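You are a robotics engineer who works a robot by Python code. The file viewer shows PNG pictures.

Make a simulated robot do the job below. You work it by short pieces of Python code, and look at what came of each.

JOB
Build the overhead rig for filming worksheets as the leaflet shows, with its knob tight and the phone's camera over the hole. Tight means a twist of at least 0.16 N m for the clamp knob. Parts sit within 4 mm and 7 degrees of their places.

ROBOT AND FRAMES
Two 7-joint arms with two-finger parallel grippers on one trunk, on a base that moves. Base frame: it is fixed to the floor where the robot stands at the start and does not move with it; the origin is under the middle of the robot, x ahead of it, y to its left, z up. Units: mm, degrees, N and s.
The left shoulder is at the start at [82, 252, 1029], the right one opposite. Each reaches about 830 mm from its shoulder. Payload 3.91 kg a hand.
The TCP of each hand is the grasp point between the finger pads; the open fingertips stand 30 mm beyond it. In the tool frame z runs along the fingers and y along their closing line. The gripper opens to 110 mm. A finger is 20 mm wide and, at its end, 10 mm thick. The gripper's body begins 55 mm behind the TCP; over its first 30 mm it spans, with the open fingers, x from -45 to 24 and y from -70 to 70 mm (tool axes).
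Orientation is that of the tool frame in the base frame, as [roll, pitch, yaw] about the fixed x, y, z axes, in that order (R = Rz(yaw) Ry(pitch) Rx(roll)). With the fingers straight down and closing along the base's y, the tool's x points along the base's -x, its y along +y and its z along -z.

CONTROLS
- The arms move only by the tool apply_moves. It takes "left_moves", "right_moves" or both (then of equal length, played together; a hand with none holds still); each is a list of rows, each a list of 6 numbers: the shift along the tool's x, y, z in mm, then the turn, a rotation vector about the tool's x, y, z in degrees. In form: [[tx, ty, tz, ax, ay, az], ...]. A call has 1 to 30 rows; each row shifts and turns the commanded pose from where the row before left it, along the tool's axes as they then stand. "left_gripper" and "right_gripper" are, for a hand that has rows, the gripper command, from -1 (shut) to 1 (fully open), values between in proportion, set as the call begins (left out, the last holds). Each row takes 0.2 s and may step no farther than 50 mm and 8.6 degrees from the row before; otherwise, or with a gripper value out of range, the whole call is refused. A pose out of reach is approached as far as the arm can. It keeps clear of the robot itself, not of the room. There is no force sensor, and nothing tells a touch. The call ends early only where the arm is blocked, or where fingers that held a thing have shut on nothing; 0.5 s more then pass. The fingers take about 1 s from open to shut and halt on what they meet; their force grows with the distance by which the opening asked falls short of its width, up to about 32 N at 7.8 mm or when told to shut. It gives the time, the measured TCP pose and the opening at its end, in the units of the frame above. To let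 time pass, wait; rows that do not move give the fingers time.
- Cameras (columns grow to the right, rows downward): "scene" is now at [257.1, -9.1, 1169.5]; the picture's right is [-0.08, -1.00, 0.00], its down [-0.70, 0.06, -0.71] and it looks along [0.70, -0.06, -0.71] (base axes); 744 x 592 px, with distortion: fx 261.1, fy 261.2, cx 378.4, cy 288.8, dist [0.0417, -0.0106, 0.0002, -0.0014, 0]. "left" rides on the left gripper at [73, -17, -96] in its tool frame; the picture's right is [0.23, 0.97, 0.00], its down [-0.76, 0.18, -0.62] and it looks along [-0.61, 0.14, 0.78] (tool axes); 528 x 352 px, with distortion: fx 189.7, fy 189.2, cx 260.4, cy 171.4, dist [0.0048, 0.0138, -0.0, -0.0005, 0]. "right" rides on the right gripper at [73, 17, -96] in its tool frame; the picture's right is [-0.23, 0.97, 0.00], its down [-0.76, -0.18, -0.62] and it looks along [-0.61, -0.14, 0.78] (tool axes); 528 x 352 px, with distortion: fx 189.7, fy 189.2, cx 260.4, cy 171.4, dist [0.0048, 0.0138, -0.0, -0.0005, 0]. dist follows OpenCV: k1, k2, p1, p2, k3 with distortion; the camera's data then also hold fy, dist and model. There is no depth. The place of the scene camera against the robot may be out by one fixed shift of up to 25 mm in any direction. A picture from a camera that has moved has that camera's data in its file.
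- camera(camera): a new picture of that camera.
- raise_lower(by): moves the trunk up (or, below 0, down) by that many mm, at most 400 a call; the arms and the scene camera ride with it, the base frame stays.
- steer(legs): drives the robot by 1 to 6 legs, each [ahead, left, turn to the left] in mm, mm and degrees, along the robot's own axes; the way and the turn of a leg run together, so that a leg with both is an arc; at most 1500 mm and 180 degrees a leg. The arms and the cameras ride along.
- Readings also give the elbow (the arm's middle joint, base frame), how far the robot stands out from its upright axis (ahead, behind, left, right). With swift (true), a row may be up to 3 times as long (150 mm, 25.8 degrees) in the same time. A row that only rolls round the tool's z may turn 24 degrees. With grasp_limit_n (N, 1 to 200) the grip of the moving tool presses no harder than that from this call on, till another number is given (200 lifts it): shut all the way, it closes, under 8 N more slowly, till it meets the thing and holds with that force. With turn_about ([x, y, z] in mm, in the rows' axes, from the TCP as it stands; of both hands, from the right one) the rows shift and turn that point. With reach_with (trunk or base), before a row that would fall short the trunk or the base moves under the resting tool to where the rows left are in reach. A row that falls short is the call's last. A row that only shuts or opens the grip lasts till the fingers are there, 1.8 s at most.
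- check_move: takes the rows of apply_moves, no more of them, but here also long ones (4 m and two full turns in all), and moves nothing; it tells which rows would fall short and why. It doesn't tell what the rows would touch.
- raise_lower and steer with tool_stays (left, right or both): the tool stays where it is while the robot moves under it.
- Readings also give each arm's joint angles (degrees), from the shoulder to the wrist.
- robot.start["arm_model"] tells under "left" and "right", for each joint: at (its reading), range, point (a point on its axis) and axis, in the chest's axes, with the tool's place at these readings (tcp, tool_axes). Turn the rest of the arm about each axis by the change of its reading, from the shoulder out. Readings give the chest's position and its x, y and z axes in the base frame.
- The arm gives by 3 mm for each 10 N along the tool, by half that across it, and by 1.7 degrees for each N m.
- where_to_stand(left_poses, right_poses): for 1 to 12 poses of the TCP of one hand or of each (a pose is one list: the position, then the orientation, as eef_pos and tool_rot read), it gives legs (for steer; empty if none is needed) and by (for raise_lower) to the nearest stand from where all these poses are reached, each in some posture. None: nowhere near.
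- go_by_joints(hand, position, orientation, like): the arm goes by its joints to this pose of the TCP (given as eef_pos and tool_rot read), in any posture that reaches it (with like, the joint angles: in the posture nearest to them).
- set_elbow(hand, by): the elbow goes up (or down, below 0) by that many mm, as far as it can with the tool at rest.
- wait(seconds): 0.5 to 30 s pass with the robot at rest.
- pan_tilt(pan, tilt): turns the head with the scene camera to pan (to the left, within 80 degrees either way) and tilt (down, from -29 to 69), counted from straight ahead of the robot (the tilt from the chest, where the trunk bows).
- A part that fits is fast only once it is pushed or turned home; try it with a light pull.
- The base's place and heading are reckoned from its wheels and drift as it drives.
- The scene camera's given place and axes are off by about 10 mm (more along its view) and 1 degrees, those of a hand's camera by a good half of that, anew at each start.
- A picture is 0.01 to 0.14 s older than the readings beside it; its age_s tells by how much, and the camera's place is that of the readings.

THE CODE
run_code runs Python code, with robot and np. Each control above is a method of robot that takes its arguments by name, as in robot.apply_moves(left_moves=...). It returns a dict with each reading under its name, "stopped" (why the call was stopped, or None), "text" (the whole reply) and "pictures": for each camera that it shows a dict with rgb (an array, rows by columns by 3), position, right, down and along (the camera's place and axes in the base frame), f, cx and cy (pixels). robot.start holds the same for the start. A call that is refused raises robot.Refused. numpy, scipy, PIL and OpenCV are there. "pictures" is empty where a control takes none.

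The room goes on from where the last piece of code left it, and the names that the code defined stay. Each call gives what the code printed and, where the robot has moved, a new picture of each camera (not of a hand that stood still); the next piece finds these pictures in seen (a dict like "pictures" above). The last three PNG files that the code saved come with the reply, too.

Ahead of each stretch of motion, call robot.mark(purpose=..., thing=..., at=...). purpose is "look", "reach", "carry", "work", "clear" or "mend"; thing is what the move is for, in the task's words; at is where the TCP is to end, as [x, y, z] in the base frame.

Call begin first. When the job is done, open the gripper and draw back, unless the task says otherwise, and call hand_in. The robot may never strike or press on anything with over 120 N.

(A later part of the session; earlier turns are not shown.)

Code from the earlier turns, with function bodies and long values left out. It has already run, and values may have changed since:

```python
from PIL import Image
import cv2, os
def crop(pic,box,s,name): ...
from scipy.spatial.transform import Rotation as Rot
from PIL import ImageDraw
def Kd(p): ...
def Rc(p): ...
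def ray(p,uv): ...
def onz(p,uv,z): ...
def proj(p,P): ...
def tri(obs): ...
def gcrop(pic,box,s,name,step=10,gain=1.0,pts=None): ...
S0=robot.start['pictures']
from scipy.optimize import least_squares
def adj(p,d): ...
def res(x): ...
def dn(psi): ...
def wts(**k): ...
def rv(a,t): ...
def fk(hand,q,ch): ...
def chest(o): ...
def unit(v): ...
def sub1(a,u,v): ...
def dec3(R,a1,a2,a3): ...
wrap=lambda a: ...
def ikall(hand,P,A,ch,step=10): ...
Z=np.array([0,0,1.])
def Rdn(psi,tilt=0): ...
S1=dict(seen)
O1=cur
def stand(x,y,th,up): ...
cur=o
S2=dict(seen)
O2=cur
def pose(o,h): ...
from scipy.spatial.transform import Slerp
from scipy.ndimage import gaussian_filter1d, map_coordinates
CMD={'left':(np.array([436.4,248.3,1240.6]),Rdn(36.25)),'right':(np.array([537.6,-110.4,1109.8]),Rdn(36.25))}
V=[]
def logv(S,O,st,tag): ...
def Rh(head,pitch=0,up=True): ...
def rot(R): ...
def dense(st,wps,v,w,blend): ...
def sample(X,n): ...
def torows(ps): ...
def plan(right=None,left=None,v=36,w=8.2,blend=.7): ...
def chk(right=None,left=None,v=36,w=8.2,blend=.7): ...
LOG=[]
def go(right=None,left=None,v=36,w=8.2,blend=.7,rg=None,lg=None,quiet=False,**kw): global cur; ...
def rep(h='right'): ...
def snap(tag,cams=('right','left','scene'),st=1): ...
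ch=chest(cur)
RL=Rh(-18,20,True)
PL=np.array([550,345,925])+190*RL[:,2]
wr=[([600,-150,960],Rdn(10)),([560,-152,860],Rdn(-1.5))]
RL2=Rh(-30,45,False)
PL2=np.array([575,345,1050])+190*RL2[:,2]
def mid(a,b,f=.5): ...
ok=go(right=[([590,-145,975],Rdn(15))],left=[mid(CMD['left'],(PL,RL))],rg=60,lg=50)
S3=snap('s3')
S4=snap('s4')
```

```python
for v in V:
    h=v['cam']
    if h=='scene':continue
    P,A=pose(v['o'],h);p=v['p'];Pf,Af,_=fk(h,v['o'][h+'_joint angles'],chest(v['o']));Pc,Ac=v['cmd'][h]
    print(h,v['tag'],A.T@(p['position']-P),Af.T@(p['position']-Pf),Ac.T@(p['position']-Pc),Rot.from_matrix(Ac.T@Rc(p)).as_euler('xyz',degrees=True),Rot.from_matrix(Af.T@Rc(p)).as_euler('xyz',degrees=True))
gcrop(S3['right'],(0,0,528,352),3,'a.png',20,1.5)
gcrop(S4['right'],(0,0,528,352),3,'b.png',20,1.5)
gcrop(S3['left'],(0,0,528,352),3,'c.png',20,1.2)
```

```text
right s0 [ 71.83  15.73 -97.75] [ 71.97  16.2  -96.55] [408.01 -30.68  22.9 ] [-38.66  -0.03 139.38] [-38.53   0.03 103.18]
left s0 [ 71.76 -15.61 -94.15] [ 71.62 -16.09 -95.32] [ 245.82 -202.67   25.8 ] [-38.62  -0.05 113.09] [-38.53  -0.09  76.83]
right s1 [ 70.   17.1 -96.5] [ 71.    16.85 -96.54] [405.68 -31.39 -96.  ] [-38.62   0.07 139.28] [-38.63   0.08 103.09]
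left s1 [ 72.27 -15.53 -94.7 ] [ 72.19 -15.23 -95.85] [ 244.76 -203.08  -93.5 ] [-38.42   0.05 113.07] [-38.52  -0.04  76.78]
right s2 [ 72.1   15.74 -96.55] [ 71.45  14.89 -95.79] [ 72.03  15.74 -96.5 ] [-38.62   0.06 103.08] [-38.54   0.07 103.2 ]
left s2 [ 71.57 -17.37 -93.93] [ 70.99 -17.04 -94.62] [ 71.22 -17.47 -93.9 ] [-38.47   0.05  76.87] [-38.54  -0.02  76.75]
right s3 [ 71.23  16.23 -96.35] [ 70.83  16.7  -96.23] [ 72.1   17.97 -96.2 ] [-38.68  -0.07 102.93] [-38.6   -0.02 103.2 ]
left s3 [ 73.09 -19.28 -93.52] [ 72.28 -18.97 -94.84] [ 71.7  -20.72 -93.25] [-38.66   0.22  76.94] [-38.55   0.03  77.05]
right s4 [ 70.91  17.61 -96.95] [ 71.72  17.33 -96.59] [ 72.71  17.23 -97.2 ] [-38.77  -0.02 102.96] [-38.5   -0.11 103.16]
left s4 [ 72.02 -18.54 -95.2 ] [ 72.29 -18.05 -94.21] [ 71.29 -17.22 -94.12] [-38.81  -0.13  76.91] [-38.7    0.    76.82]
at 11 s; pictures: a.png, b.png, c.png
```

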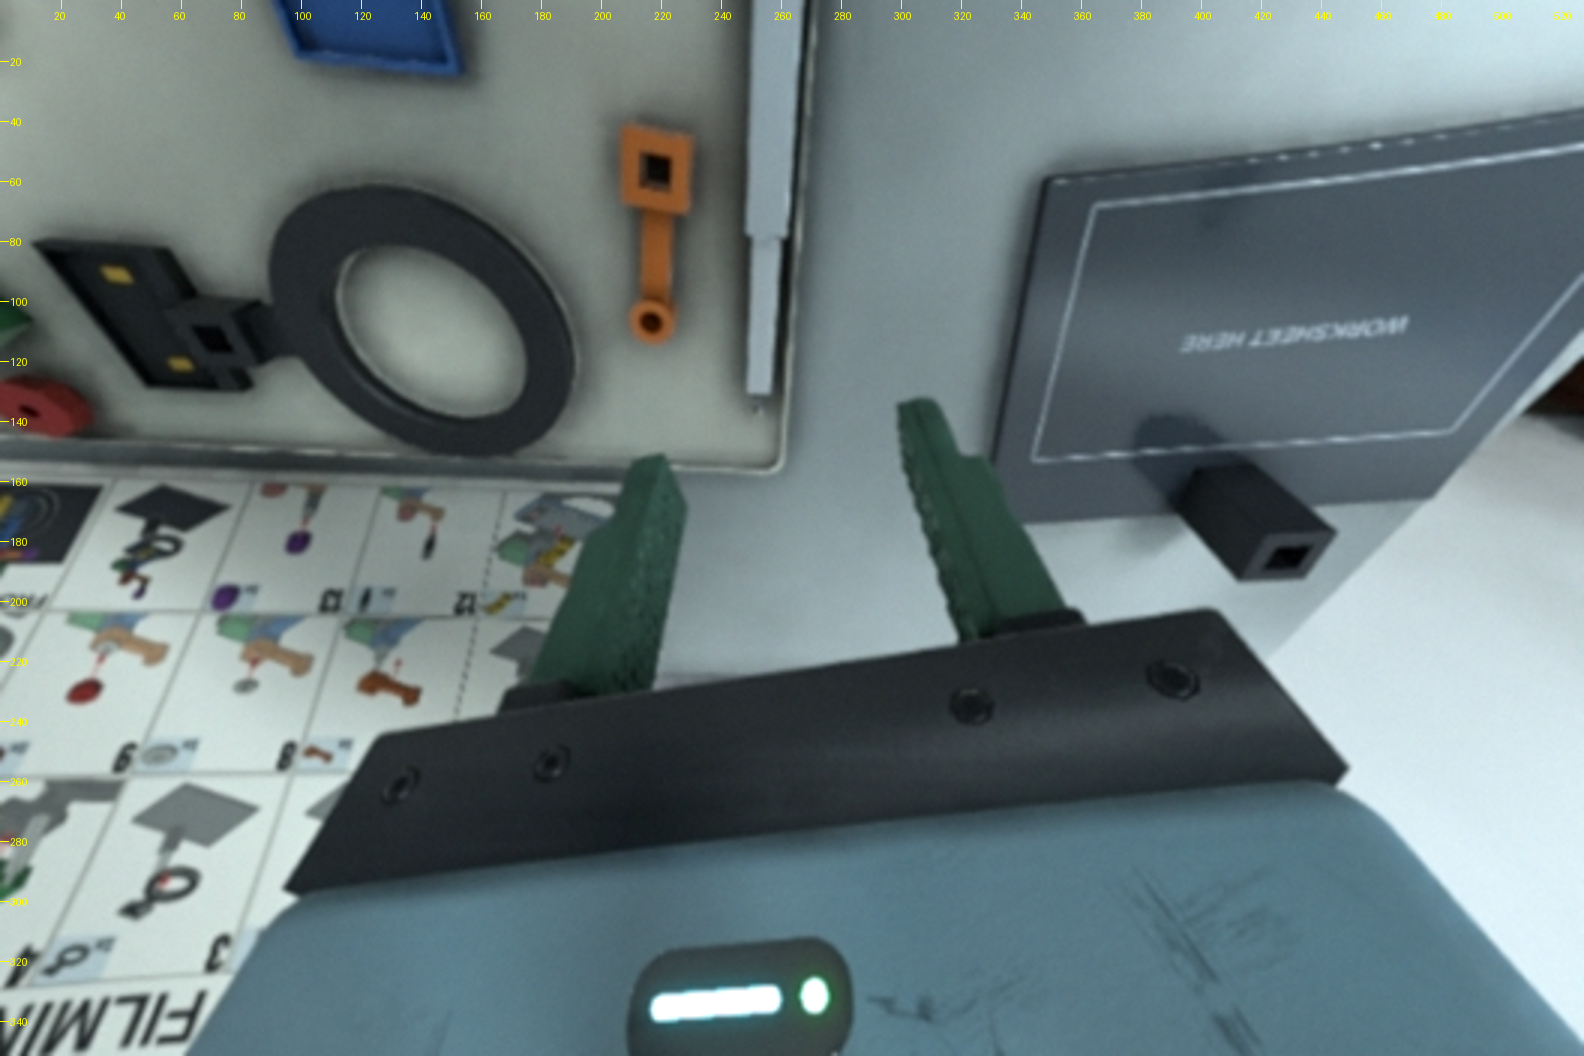

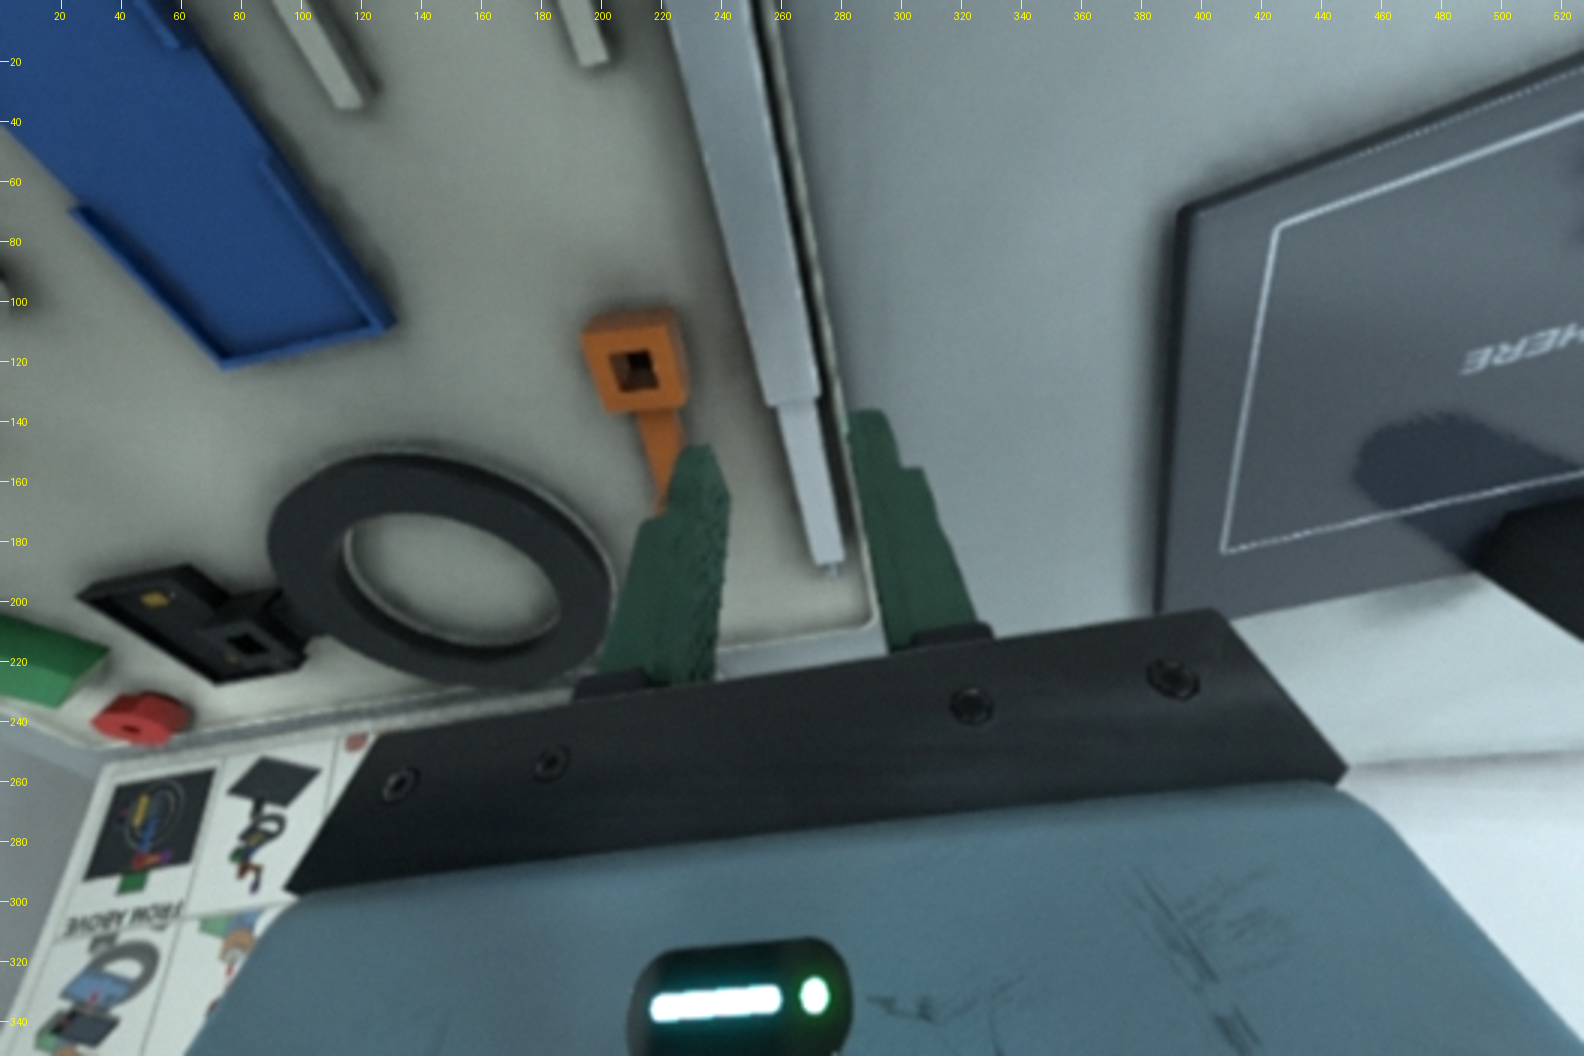

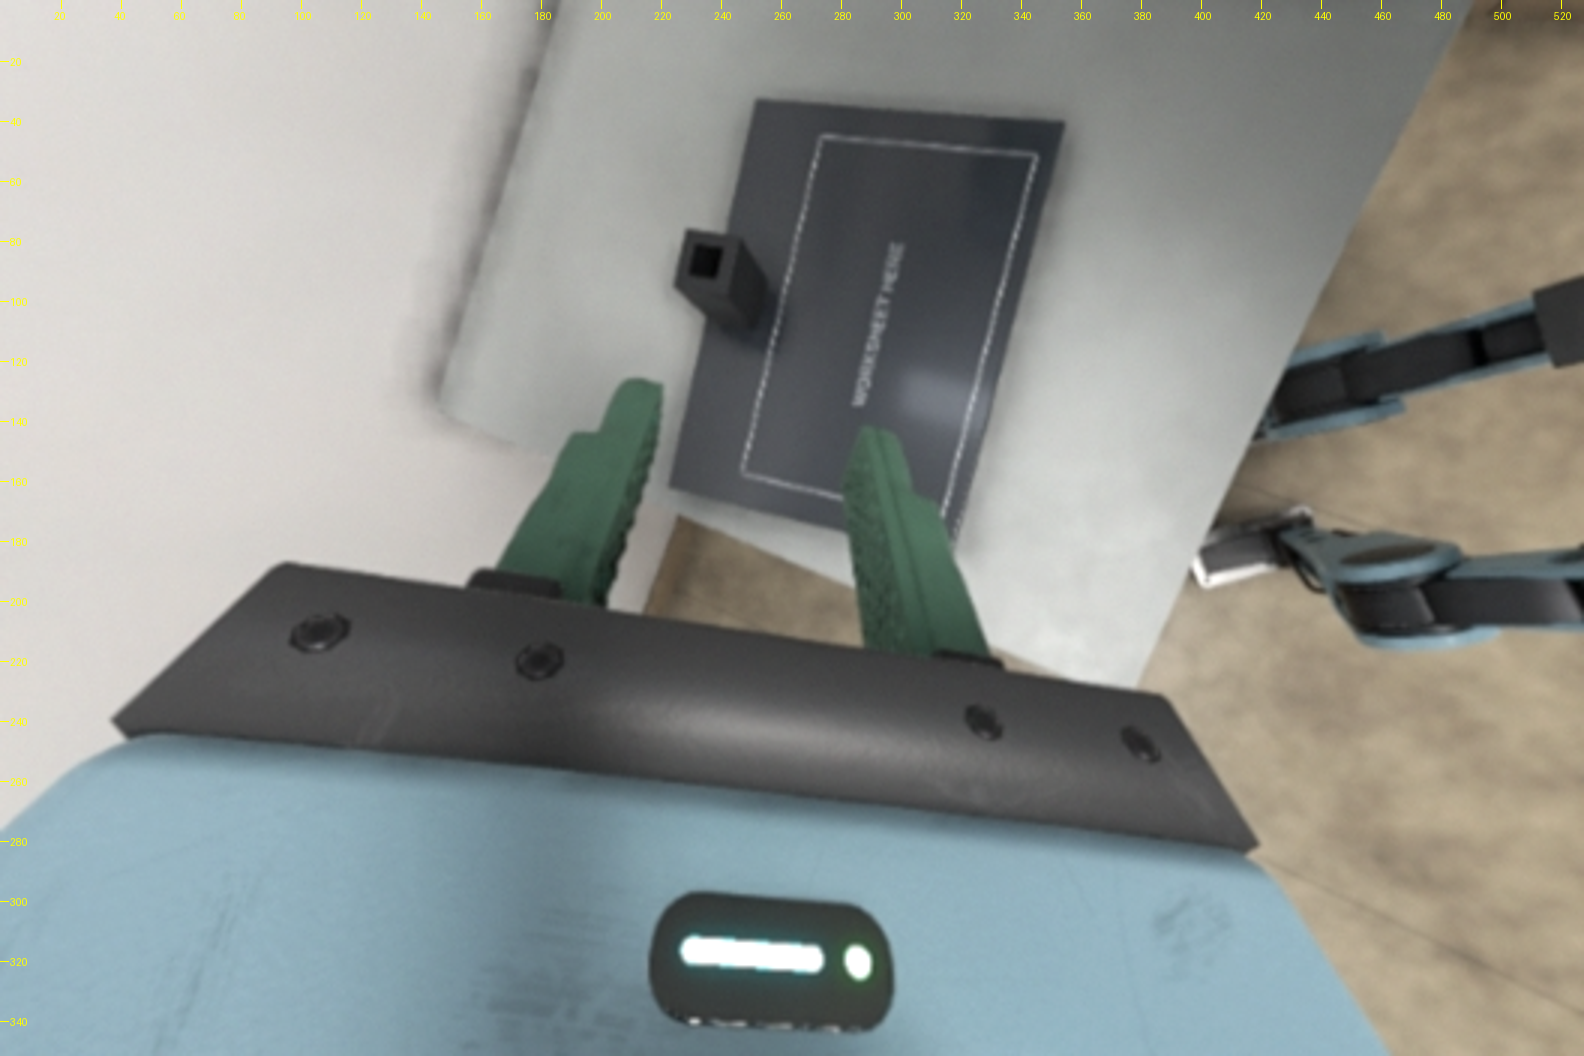

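```python
VI={(v['tag'],v['cam']):v for v in V}
def vw(tag,cam): return [v for v in V if v['tag']==tag and v['cam']==cam][-1]
def toolpose(v):
    h=v['cam'];P,A=pose(v['o'],h);Pf,Af,_=fk(h,v['o'][h+'_joint angles'],chest(v['o']))
    return .65*P+.35*Pf, Rot.from_matrix([A,Af,Rc(v['p'])@MN[h][1].T]).mean().as_matrix()
MN={'right':(np.array([71.5,16.5,-96.6]),Rot.from_euler('xyz',[-38.55,0.02,103.12],degrees=True).as_matrix()),
    'left':(np.array([72,-17.2,-94.5]),Rot.from_euler('xyz',[-38.52,-0.05,76.88],degrees=True).as_matrix())}
def mk(p,c,R):
    q=dict(p);q['position']=np.array(c);q['right'],q['down'],q['along']=R.T;q['R']=R;return q
def rvv(d): return Rot.from_rotvec(np.radians(d)).as_matrix()
def base_pose(v):
    if 'bp' not in v: v['bp']=(np.array(v['p']['position']),Rc(v['p'])) if v['cam']=='scene' else toolpose(v)
    return v['bp']
def campose(v,md,nz=np.zeros(6),stp=np.zeros(3),ssh=np.zeros(3)):
    P,A=base_pose(v);P=P+nz[:3];A=rvv(nz[3:])@A
    if v['cam']=='scene': c=P+A@md[:3]+rv(Z,v['o']['robot x, y, heading'][2])@ssh;R=A@rvv(md[3:])
    else: c=P+A@(MN[v['cam']][0]+md[:3]);R=A@MN[v['cam']][1]@rvv(md[3:])
    if v['st']==0: Rz=rv(Z,stp[2]);c=Rz@c+[stp[0],stp[1],0];R=Rz@R
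    return c,R
def fproj(p,c,R,X):
    Q=(np.atleast_2d(X)-c)@R;x=Q[:,0]/Q[:,2];y=Q[:,1]/Q[:,2];k1,k2,p1,p2,k3=p['dist'];r2=x*x+y*y;g=1+k1*r2+k2*r2*r2
    return np.c_[p['f']*(x*g+2*p1*x*y+p2*(r2+2*x*x))+p['cx'],p['fy']*(y*g+p1*(r2+2*y*y)+2*p2*x*y)+p['cy']]
c3=lambda x,y:(x/3-.5,y/3-.5)
cs=lambda x,y:(90+x/3.6-.5,340+y/3.6-.5)
cl=lambda x,y:(80+x/6-.5,y/6-.5)
cr=lambda x,y:(130+x/4-.5,60+y/4-.5)
c0=lambda x,y:(100+x/4-.5,210+y/4-.5)
c1=lambda x,y:(400+x/5-.5,285+y/5-.5)
PT={
'wFR':{('s0','scene'):c0(1025,500),('s0','left'):c3(792,378),('s0','right'):cr(1359,416),('s2','scene'):cs(791,671),('s2','left'):cl(403,21),('s2','right'):c3(909,305),('s3','right'):c3(1094,206),('s4','right'):c3(1278,228),('s3','left'):c3(1037,155)},
'wBR':{('s0','scene'):c0(993,289),('s0','left'):c3(770,512),('s0','right'):cr(1281,591),('s2','scene'):cs(700,421),('s2','left'):cl(264,356),('s2','right'):c3(844,459),('s3','right'):c3(1034,461),('s4','right'):c3(1223,552),('s3','left'):c3(822,136)},
'wFL':{('s0','scene'):c0(447,592),('s0','left'):c3(1067,411),('s2','left'):cl(930,517),('s2','right'):c3(1179,386)},
'wBL':{('s0','scene'):c0(522,347),('s2','scene'):cs(146,745),('s2','left'):cl(757,733),('s3','right'):c3(1453,430),('s3','left'):c3(742,473)},
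'sock':{('s0','scene'):c0(737,180),('s0','left'):c3(891,594),('s2','scene'):(206,457.7),('s2','left'):cl(446,664),('s2','right'):c3(964,561),('s3','right'):c3(1288,556),('s3','left'):c3(706,260),('s4','left'):(375,165)},
'tFL':{('s0','scene'):c0(51,1047),('s0','left'):c3(1257,246),('s2','left'):cl(1283,406),('s2','right'):c3(1416,232)},
'osq':{('s0','left'):c3(533,310),('s1','scene'):c1(247,322),('s2','scene'):cs(1155,456),('s2','right'):(214,56),('s3','right'):c3(656,172),('s4','right'):c3(633,370)},
'ord':{('s1','scene'):c1(229,200),('s2','scene'):cs(1106,348),('s2','right'):(201.7,88.3),('s3','right'):c3(651,322),('s0','right'):cr(911,567)},
'rsq':{('s0','left'):c3(214,341),('s1','scene'):c1(662,148),('s2','scene'):cs(1346,192),('s2','right'):c3(226,135),('s3','right'):c3(210,339),('s4','right'):c3(243,643),('s0','right'):cr(553,639)},
'g1':{('s0','left'):c3(151,286),('s1','scene'):c1(756,203),('s2','scene'):cs(1409,211),('s2','right'):c3(145,46),('s3','right'):c3(117,274),('s4','right'):c3(155,599),('s0','right'):cr(480,604)},
'g2':{('s0','left'):c3(177,345),('s1','scene'):c1(707,130),('s2','scene'):cs(1361,169),('s2','right'):c3(168,139),('s3','right'):c3(180,364),('s0','right'):cr(496,647)},
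'knob':{('s0','left'):c3(50,355),('s1','scene'):c1(841,70),('s2','scene'):cs(1409,102),('s3','right'):c3(29,411),('s4','right'):c3(130,729)},
'lfoam':{('s0','left'):c3(240,480),('s2','scene'):cs(1247,72),('s2','right'):c3(228,329),('s3','right'):c3(298,542)},
'lknob':{('s0','left'):c3(57,560),('s3','right'):c3(85,691)},
}
def sheet(items,name,r=10,s=9,cols=9,gain=None):
    n=len(items);W=(2*r+1)*s;im=Image.new('RGB',(W*min(cols,n),W*((n-1)//cols+1)));d=ImageDraw.Draw(im)
    for i,(lab,p,uv) in enumerate(items):
        M=np.array([[1/s,0,uv[0]-(W-1)/2/s],[0,1/s,uv[1]-(W-1)/2/s]])
        a=cv2.warpAffine(p['rgb'],M,(W,W),flags=cv2.INTER_CUBIC|cv2.WARP_INVERSE_MAP).astype(float);a=np.clip(a*230/max(np.percentile(a,99),30),0,255).astype(np.uint8)
        x,y=W*(i%cols),W*(i//cols);im.paste(Image.fromarray(a),(x,y));d.text((x+2,y+2),lab,fill=(255,255,0));d.ellipse([x+W/2-2,y+W/2-2,x+W/2+1,y+W/2+1],fill=(0,255,255))
    im.save(name)
sheet([(k+' '+t[0]+t[1][0],vw(*t)['p'],uv) for k,d in PT.items() for t,uv in d.items()],'a.png',r=8,s=8,cols=11)
CI={'scene':0,'left':1,'right':2}
def runBA(PT,extra=None,ne=0,e0=None):
    views=sorted({t for d in PT.values() for t in d});keys=list(PT);nv=len(views)
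    def unpack(x):
        md=x[:18].reshape(3,6);return {t:campose(vw(*t),md[CI[t[1]]],x[24+6*i:30+6*i],x[18:21],x[21:24]) for i,t in enumerate(views)},dict(zip(keys,x[24+6*nv:24+6*nv+3*len(keys)].reshape(-1,3)))
    ob={t:([k for k in keys if t in PT[k]],np.array([PT[k][t] for k in keys if t in PT[k]])) for t in views}
    def res(x):
        C,X=unpack(x);e=[]
        for t in views: e.append(((fproj(vw(*t)['p'],*C[t],np.array([X[k] for k in ob[t][0]]))-ob[t][1])/.3).ravel())
        e.append(x[:24]/np.r_[[10]*3,[1]*3,[4]*3,[.5]*3,[4]*3,[.5]*3,10,10,2,15,15,15])
        e.append((x[24:24+6*nv].reshape(-1,6)/np.array([[.9]*3+[.15]*3 if t[1]=='scene' else [.6]*3+[.08]*3 for t in views])).ravel())
        e.append([(X[k][2]-X['wFR'][2])/.3 for k in('wBR','wFL','wBL')]+[(X['g1'][2]-X['g2'][2])/.3])
        return np.concatenate(e)
    x0=np.r_[np.zeros(24+6*nv),np.concatenate([tri([(vw(*t)['p'],uv) for t,uv in PT[k].items() if t[1]!='scene'])[0] for k in keys])]
    o=least_squares(res,x0,loss='soft_l1',f_scale=2,x_scale='jac');C,X=unpack(o.x)
    sd=np.sqrt(np.diag(np.linalg.inv(o.jac.T@o.jac)))
    print('cost',o.cost,len(o.fun)-len(o.x));print(o.x[:24].reshape(4,6));print('sd',sd[:24].reshape(4,6))
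    for k in keys: print(k,X[k],[(t,np.round(e,1)) for t,uv in PT[k].items() for e in [fproj(vw(*t)['p'],*C[t],X[k])[0]-uv] if np.abs(e).max()>.7])
    for i,t in enumerate(views): vw(*t)['c']=mk(vw(*t)['p'],*C[t]);vw(*t)['nz']=o.x[24+6*i:30+6*i];print(t,o.x[24+6*i:30+6*i])
    return o.x[:24],X
CAL,XW=runBA(PT)
```

```text
cost 32.04238329251504 124
[[-1.55 -1.48  3.67  0.33  0.31  0.05]
 [ 1.28  5.52 -3.51  0.18  0.2  -0.08]
 [ 7.48  3.33 -0.45 -0.17  0.09  0.51]
 [ 0.39  3.13  0.7   6.01 -8.51  0.25]]
sd [[3.43 6.78 5.02 0.22 0.21 0.19]
 [1.97 1.41 2.18 0.19 0.16 0.18]
 [1.59 1.52 2.3  0.14 0.15 0.18]
 [1.48 1.83 0.11 3.04 3.4  8.23]]
wFR [560.08  10.49 760.5 ] []
wBR [707.22  26.52 760.48] []
wFL [531.86 258.53 760.5 ] []
wBL [679.94 274.99 760.43] []
sock [725.91 154.41 830.09] []
tFL [378.98 331.82 744.77] []
osq [ 549.86 -200.07  770.07] []
ord [ 618.93 -210.04  770.85] []
rsq [ 633.81 -437.37  775.81] []
g1 [ 610.83 -482.42  755.6 ] []
g2 [ 658.98 -483.33  755.63] []
knob [ 684.52 -563.83  770.  ] []
lfoam [ 759.82 -444.97  794.69] []
lknob [ 804.18 -527.09  872.65] []
('s0', 'left') [-0.22  0.09  0.04  0.02  0.   -0.05]
('s0', 'right') [ 0.2  -0.12  0.16 -0.03 -0.03 -0.01]
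('s0', 'scene') [-0.07  0.1   0.22  0.04 -0.06  0.06]
('s1', 'scene') [ 0.12 -0.02  0.08 -0.02 -0.04  0.04]
('s2', 'left') [ 0.06  0.26 -0.13  0.03 -0.    0.04]
('s2', 'right') [-0.17 -0.3   0.39 -0.01  0.02 -0.01]
('s2', 'scene') [ 0.04 -0.11 -0.3   0.05  0.08 -0.11]
('s3', 'left') [ 0.46 -0.18  0.13 -0.04 -0.05  0.03]
('s3', 'right') [ 0.27 -0.27  0.01  0.03  0.01 -0.05]
('s4', 'left') [-0.45 -0.13 -0.05  0.    0.   -0.02]
('s4', 'right') [-0.18  0.77 -0.58 -0.    0.    0.06]
at 11 s; pictures: a.png
```

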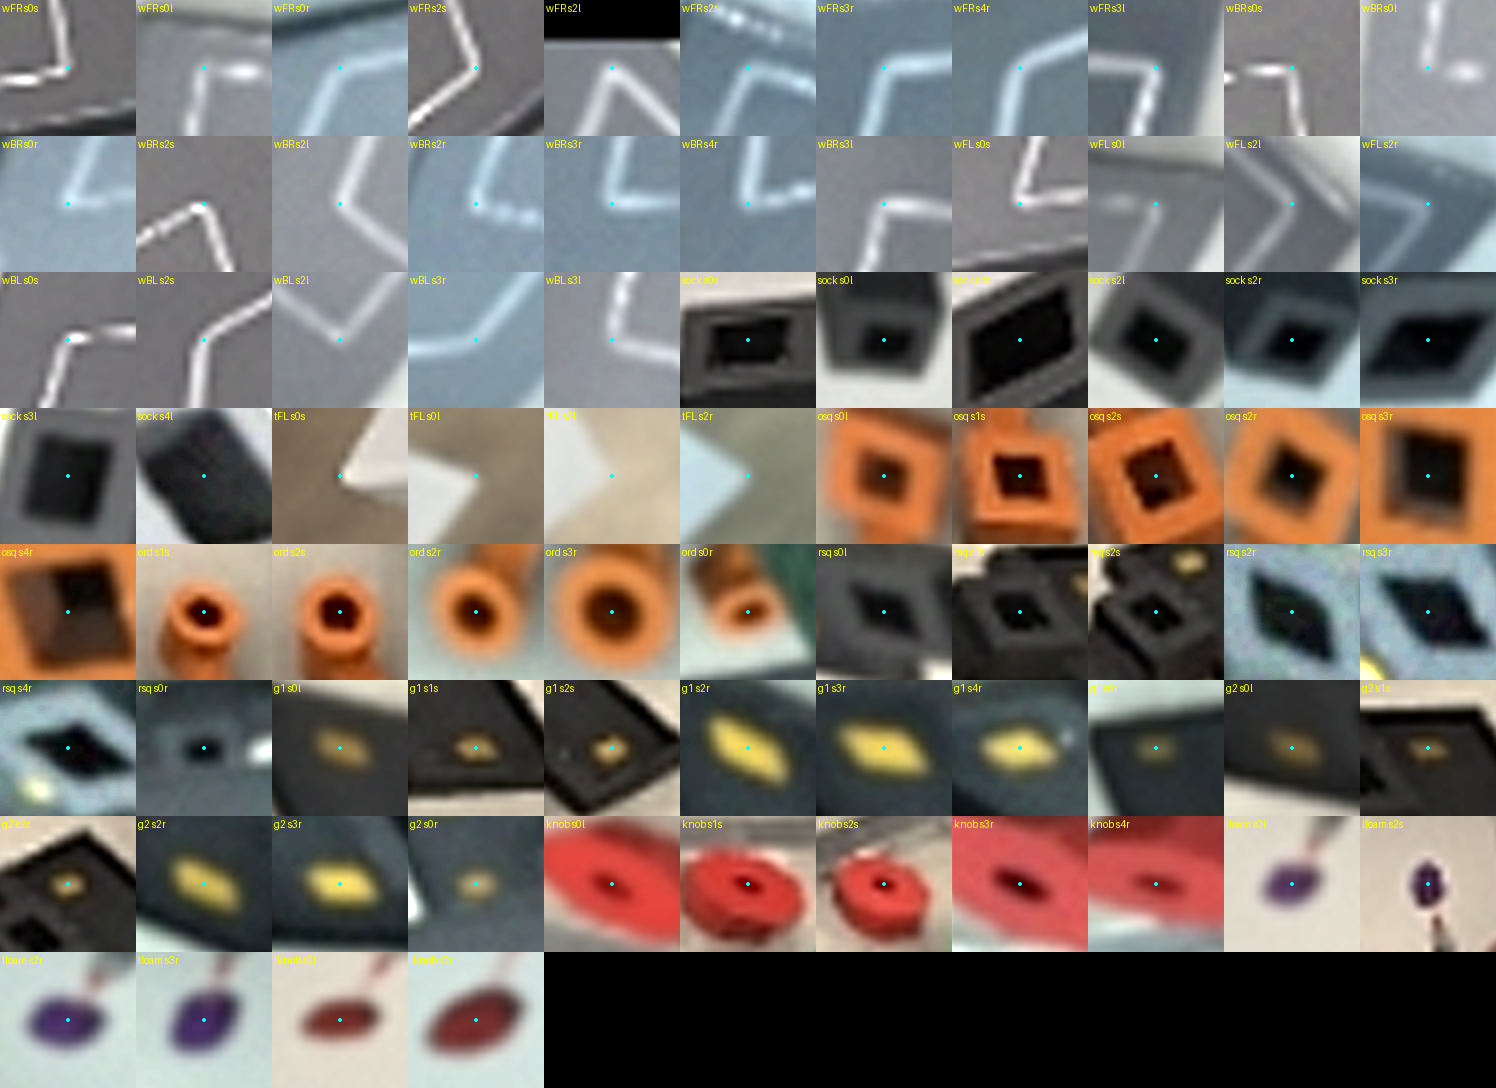

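```python
gcrop(S2['right'],(150,115,400,205),6,'a.png',5,2)
gcrop(S3['right'],(180,120,350,200),9,'b.png',5,1.8)
gcrop(S3['left'],(170,115,330,195),9,'c.png',5,1.2)
```

```text
at 11 s; pictures: a.png, b.png, c.png
```

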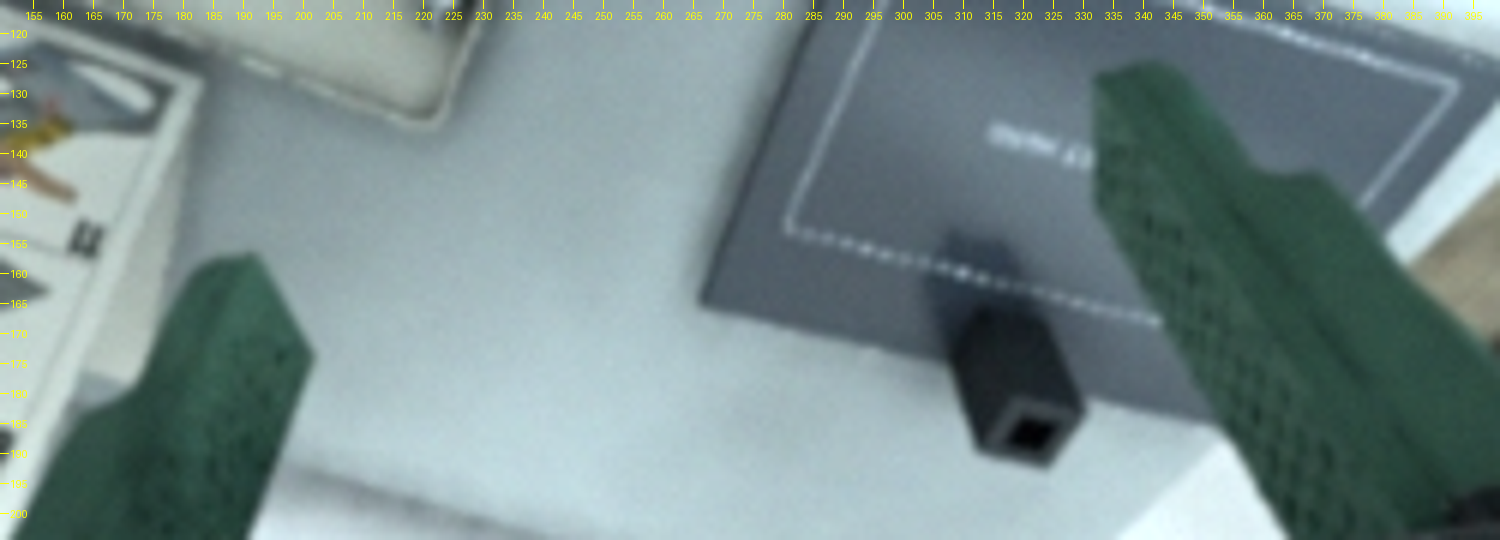

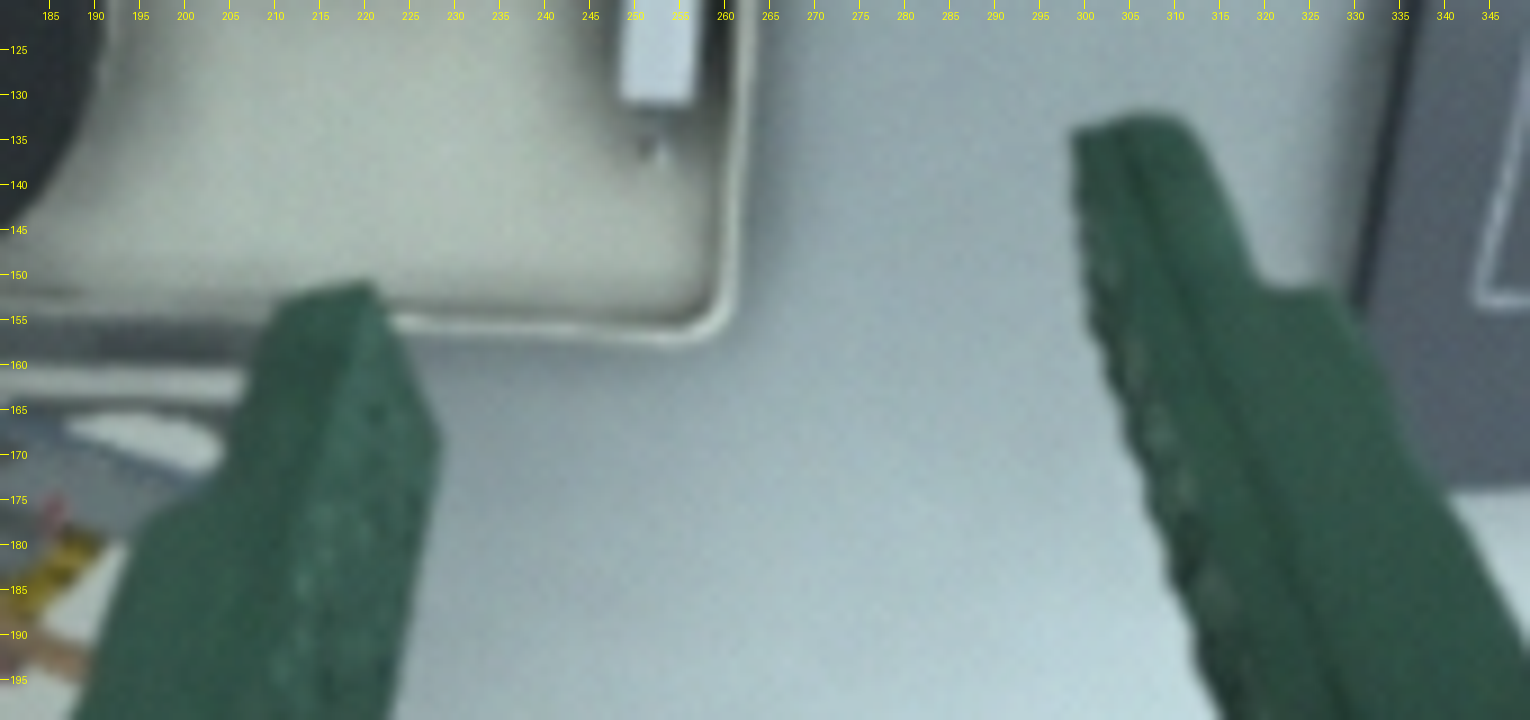

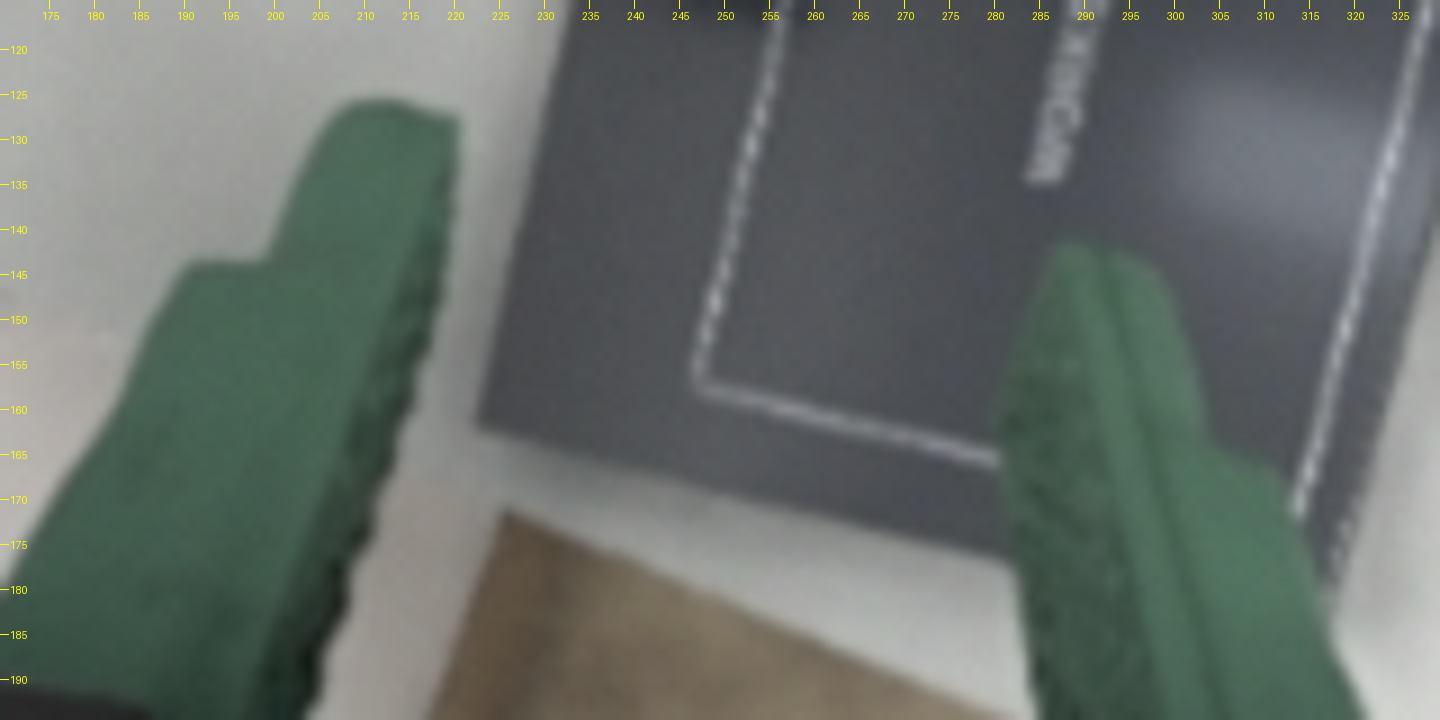

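```python
gcrop(S2['left'],(120,105,370,195),6,'d.png',5,1.2)
gcrop(S4['right'],(180,120,350,200),9,'e.png',5,1.8)
gcrop(S4['left'],(220,120,430,230),7,'f.png',5,1.4)
```

```text
at 11 s; pictures: d.png, e.png, f.png
```

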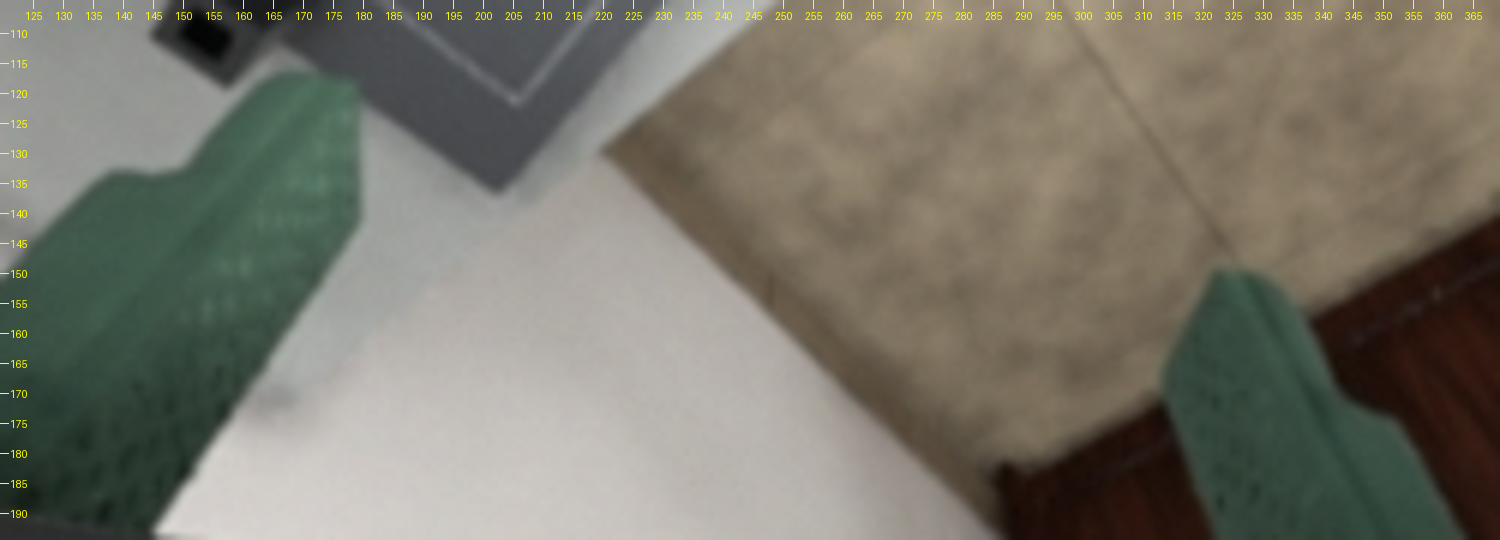

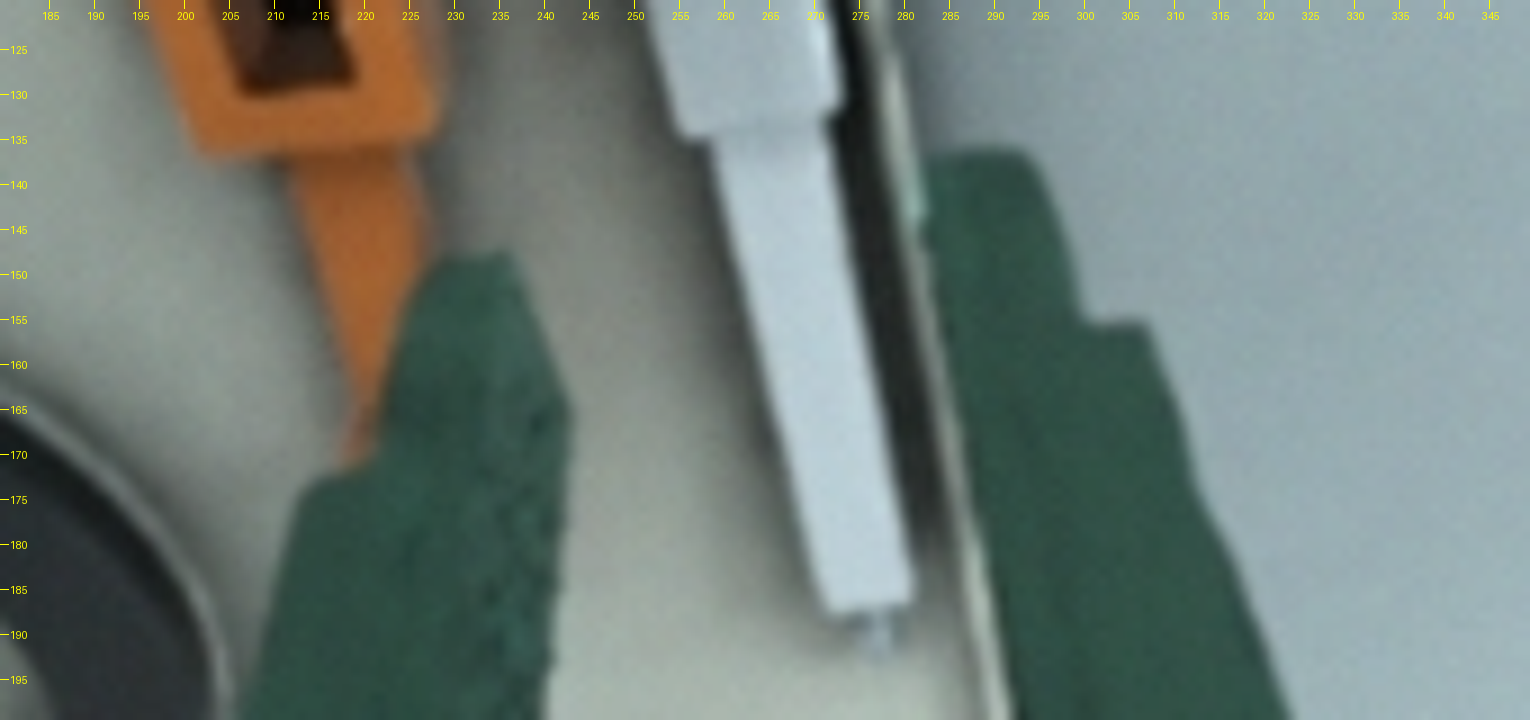

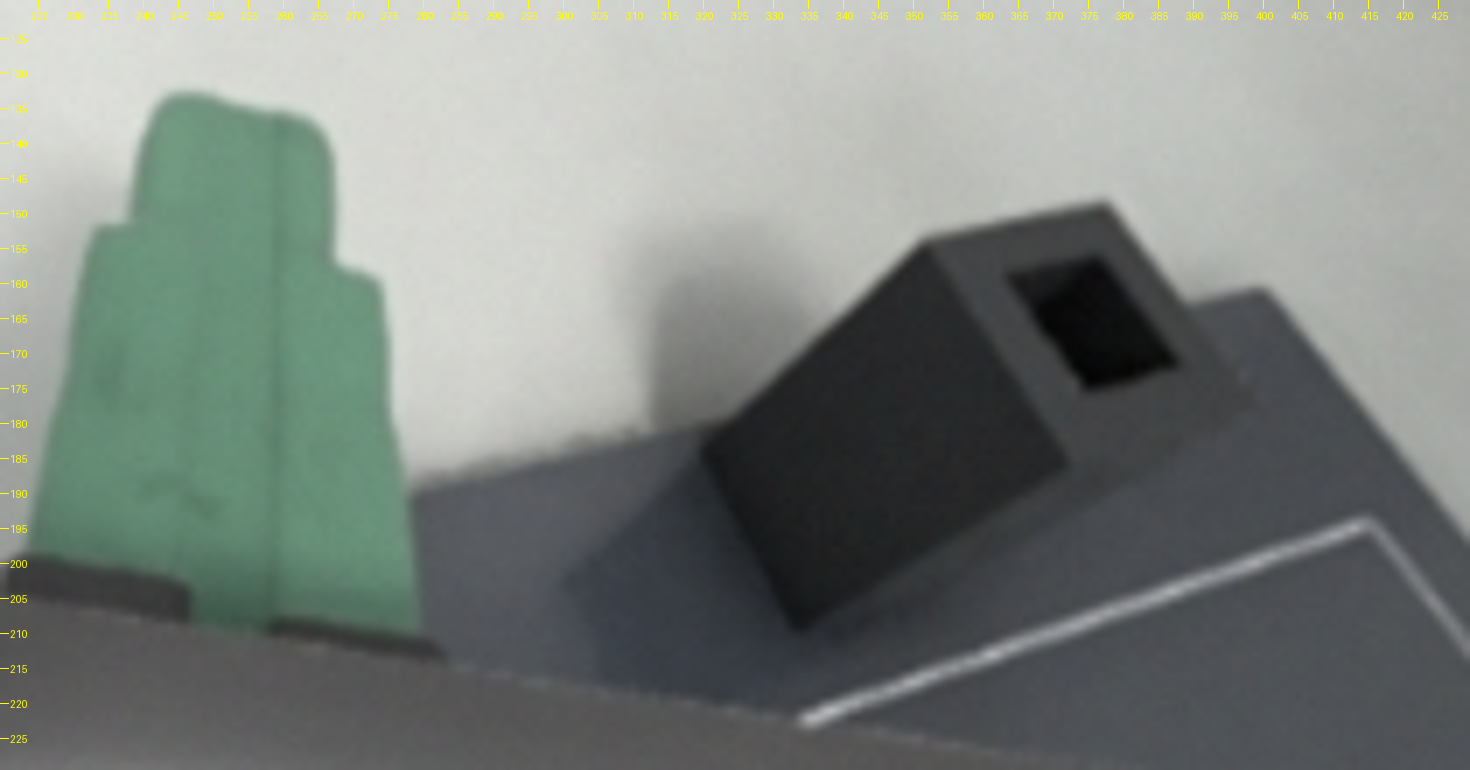

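```python
TIP=[('right',110,-1,1,(192,156.3)),('right',110,-1,-1,(202,174)),('right',110,1,1,(331.5,127)),('right',110,1,-1,(331.8,148.5)),
('right',60.1,-1,1,(220.7,150.5)),('right',60.1,-1,-1,(228.8,168)),('right',60.1,1,1,(298.3,133.8)),('right',34.3,-1,1,(236,147.3)),('right',34.3,-1,-1,(243.3,165)),
('left',110.2,-1,1,(179.5,118.5)),('left',110.2,-1,-1,(179.7,141.5)),('left',110.2,1,1,(322,149.3)),('left',110.2,1,-1,(312.8,168.5)),('left',50.3,-1,1,(220.7,127.5)),('left',50.3,1,1,(287,141.3)),('left',50.3,1,-1,(280,161))]
SCR=[('right',0,-1,c3(400,784)),('right',1,-1,c3(551,762)),('right',1,1,c3(971,706)),('right',0,1,c3(1173,679)),('left',0,-1,c3(320,633)),('left',1,-1,c3(540,661)),('left',1,1,c3(983,721)),('left',0,1,c3(1140,744)),('right',2,-1,c3(283,888)),('right',2,1,c3(1350,768)),('left',2,-1,c3(110,720)),('left',2,1,c3(1260,845))]
PT['sock'][('s4','left')]=(375.3,165.3);PT['wBR'][('s4','left')]=(414.7,194)
PT['pstep']={('s2','right'):(235,80.3),('s3','right'):c3(767,237),('s4','right'):(264.2,133.5),('s2','scene'):cs(1059,459),('s1','scene'):c1(129,284)}
PT['ptop']={('s2','right'):(222.3,114.8),('s3','right'):(252.3,131),('s4','right'):(276.3,187.3),('s2','scene'):cs(995,338),('s1','scene'):c1(100,150)}
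def mount(h,md): return MN[h][0]+md[CI[h]][:3],MN[h][1]@rvv(md[CI[h]][3:])
def runBA(PT,flat=[('wFR','wBR','wFL','wBL'),('g1','g2')],verbose=True):
    views=sorted({t for d in PT.values() for t in d});keys=list(PT);nv=len(views)
    def unpack(x):
        md=x[:18].reshape(3,6);return {t:campose(vw(*t),md[CI[t[1]]],x[24+6*i:30+6*i],x[18:21],x[21:24]) for i,t in enumerate(views)},dict(zip(keys,x[24+6*nv:24+6*nv+3*len(keys)].reshape(-1,3)))
    ob={t:([k for k in keys if t in PT[k]],np.array([PT[k][t] for k in keys if t in PT[k]]),vw(*t)['p']) for t in views}
    def gres(x):
        md=x[:18].reshape(3,6);g=x[-12:];e=[];M={h:mount(h,md) for h in MN}
        for h,gap,sy,sx,uv in TIP: e.append((fproj(S0[h],*M[h],np.array([sx*g[0],sy*(gap/2+g[1]),g[2]]))[0]-uv)/.35)
        for h,i,sy,uv in SCR: e.append((fproj(S0[h],*M[h],g[3+3*i:6+3*i]*[1,sy,1])[0]-uv)/.4)
        e.append([(g[2]-30)/1.0,g[1]/.5]);return np.concatenate(e)
    def res(x):
        C,X=unpack(x);e=[]
        for t in views: e.append(((fproj(ob[t][2],*C[t],np.array([X[k] for k in ob[t][0]]))-ob[t][1])/.25).ravel())
        e.append(x[:24]/np.r_[[10]*3,[1]*3,[5]*3,[.5]*3,[5]*3,[.5]*3,10,10,2,15,15,15])
        e.append((x[24:24+6*nv].reshape(-1,6)/np.array([[.9]*3+[.15]*3 if t[1]=='scene' else [.6]*3+[.08]*3 for t in views])).ravel())
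        e.append([(X[k][2]-X[f[0]][2])/.3 for f in flat for k in f[1:]]);e.append(gres(x))
        return np.concatenate(e)
    x0=np.r_[np.zeros(24+6*nv),np.concatenate([tri([(vw(*t)['p'],uv) for t,uv in PT[k].items() if t[1]!='scene'])[0] for k in keys]),10,0,30,24,50,-58,24,25,-58,24,55,-72]
    o=least_squares(res,x0,x_scale='jac');o=least_squares(res,o.x,loss='soft_l1',f_scale=2,x_scale='jac',max_nfev=8);C,X=unpack(o.x)
    sd=np.sqrt(np.diag(np.linalg.inv(o.jac.T@o.jac)))
    print('cost',o.cost,len(o.fun)-len(o.x));print(o.x[:24].reshape(4,6));print('sd',sd[:24].reshape(4,6));print(o.x[-12:],gres(o.x))
    for k in keys: print(k,X[k],[(t,np.round(e,1)) for t,uv in PT[k].items() for e in [fproj(vw(*t)['p'],*C[t],X[k])[0]-uv] if np.abs(e).max()>.7])
    for i,t in enumerate(views):
        vw(*t)['c']=mk(vw(*t)['p'],*C[t]);vw(*t)['nz']=o.x[24+6*i:30+6*i]
        if verbose:print(t,o.x[24+6*i:30+6*i])
    return o.x[:24],X
CAL,XW=runBA(PT)
def cam(tag,c):
    v=vw(tag,c)
    return v['c'] if 'c' in v else mk(v['p'],*campose(v,CAL[:18].reshape(3,6)[CI[c]],np.zeros(6),CAL[18:21],CAL[21:24]))
def tcam(tag,h='right'): return mk(vw(tag,h)['p'],*mount(h,CAL[:18].reshape(3,6)))
```

```text
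cost 68.32749584068566 186
[[-1.54 -2.16  2.88  0.38  0.2   0.09]
 [ 4.76  5.04 -7.65  0.17  0.37 -0.09]
 [10.94  1.29 -3.83 -0.22  0.23  0.45]
 [ 1.03  1.1   0.69  1.8  -8.98  3.43]]
sd [[3.18 6.73 4.91 0.18 0.14 0.13]
 [0.43 0.17 0.89 0.08 0.07 0.05]
 [0.44 0.22 0.9  0.09 0.07 0.06]
 [0.89 1.23 0.09 2.47 3.   8.07]]
[  9.59   0.82  29.28  22.36  46.65 -64.11  22.47  25.56 -64.15  21.85  55.81 -74.42] [ 0.55 -0.02 -0.01 -0.63  0.52 -0.57 -0.33 -0.48  0.74 -0.76  0.27  1.45 -1.15  0.49  0.92 -0.88 -0.19  1.99 -1.    0.37  0.37 -0.23  1.31 -0.34
  0.53 -2.81  0.56  0.2   0.6   1.13  0.09  0.19  0.1   0.6   0.45  0.51 -0.18 -0.75  0.03 -0.12  0.05 -0.52  0.02 -0.18  0.38  0.53 -0.09  0.19
 -0.87  0.3  -0.25 -0.37 -0.27  0.09 -1.1   0.01 -0.72  1.64]
wFR [557.45   8.64 763.62] []
wBR [704.98  25.07 763.59] []
wFL [528.87 257.41 763.64] []
wBL [677.32 274.14 763.6 ] []
sock [723.44 153.19 833.59] []
tFL [375.38 330.39 748.38] []
osq [ 547.6  -202.29  773.13] []
ord [ 616.96 -212.23  773.78] []
rsq [ 632.21 -439.99  778.49] []
g1 [ 609.28 -485.14  758.16] []
g2 [ 657.53 -485.96  758.2 ] []
knob [ 683.27 -566.69  772.48] []
lfoam [ 758.15 -447.07  797.75] []
lknob [ 802.63 -529.24  875.76] []
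pstep [ 573.08 -151.13  773.67] []
ptop [ 659.82 -154.58  769.45] []
('s0', 'left') [-0.25 -0.15  0.05 -0.03 -0.01 -0.05]
('s0', 'right') [ 0.23  0.11 -0.04 -0.02 -0.01  0.01]
('s0', 'scene') [-0.03  0.09 -0.01 -0.   -0.03  0.09]
('s1', 'scene') [ 0.08  0.02  0.37  0.03 -0.11 -0.01]
('s2', 'left') [ 0.09  0.21  0.12  0.   -0.02  0.04]
('s2', 'right') [-0.81 -0.02  0.86  0.01  0.07 -0.03]
('s2', 'scene') [ 0.05 -0.14 -0.35  0.05  0.12 -0.09]
('s3', 'left') [ 0.26 -0.16 -0.22 -0.01 -0.03  0.04]
('s3', 'right') [ 0.42 -0.04  0.08  0.02  0.01 -0.08]
('s4', 'left') [-0.63 -0.1  -0.07 -0.    0.01 -0.03]
('s4', 'right') [ 0.51  0.17 -0.73  0.01 -0.    0.05]
at 11 s; pictures: none, as the robot has not moved
```

```python
def ortho(p,z,c,hw,s=8,yaw=0,gain=None,step=10,grid=True):
    # up = +x (yawed), left = +y ; hw=(half x, half y)
    hx,hy=hw if np.ndim(hw) else (hw,hw);H,W=int(2*hx*s),int(2*hy*s)
    a=hx-(np.arange(H)+.5)/s;b=hy-(np.arange(W)+.5)/s;A,B=np.meshgrid(a,b,indexing='ij')
    P=np.c_[A.ravel(),B.ravel(),np.zeros(A.size)]@rv(Z,yaw).T+[c[0],c[1],z]
    uv=fproj(p,p['position'],Rc(p),P).reshape(H,W,2).astype(np.float32)
    im=cv2.remap(p['rgb'],uv[...,0],uv[...,1],cv2.INTER_CUBIC).astype(float)
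    im=Image.fromarray(np.clip(im*(gain or 235/max(np.percentile(im,99),20)),0,255).astype(np.uint8));d=ImageDraw.Draw(im)
    if grid:
        for i in range(-int(hx//step),int(hx//step)+1):
            y=(hx-i*step)*s;d.text((2,y-5),str(i*step),fill=(255,255,0))
            for j in range(-int(hy//step),int(hy//step)+1):
                x=(hy-j*step)*s;k=5 if i==j==0 else 2;d.line([x-k,y,x+k,y],fill=(0,255,255));d.line([x,y-k,x,y+k],fill=(0,255,255))
        for j in range(-int(hy//step),int(hy//step)+1): d.text(((hy-j*step)*s-6,2),str(j*step),fill=(255,255,0))
    return im
def side(ims,name):
    im=Image.new('RGB',(sum(i.width+6 for i in ims),max(i.height for i in ims)));x=0
    for i in ims: im.paste(i,(x,0));x+=i.width+6
    im.save(name)
side([ortho(cam(*t),773,(540,-150),(160,32),4,-2.1) for t in[('s4','right'),('s3','right'),('s2','right'),('s0','left'),('s1','scene'),('s1','right')]],'a.png')
```

```text
at 11 s; pictures: a.png
```

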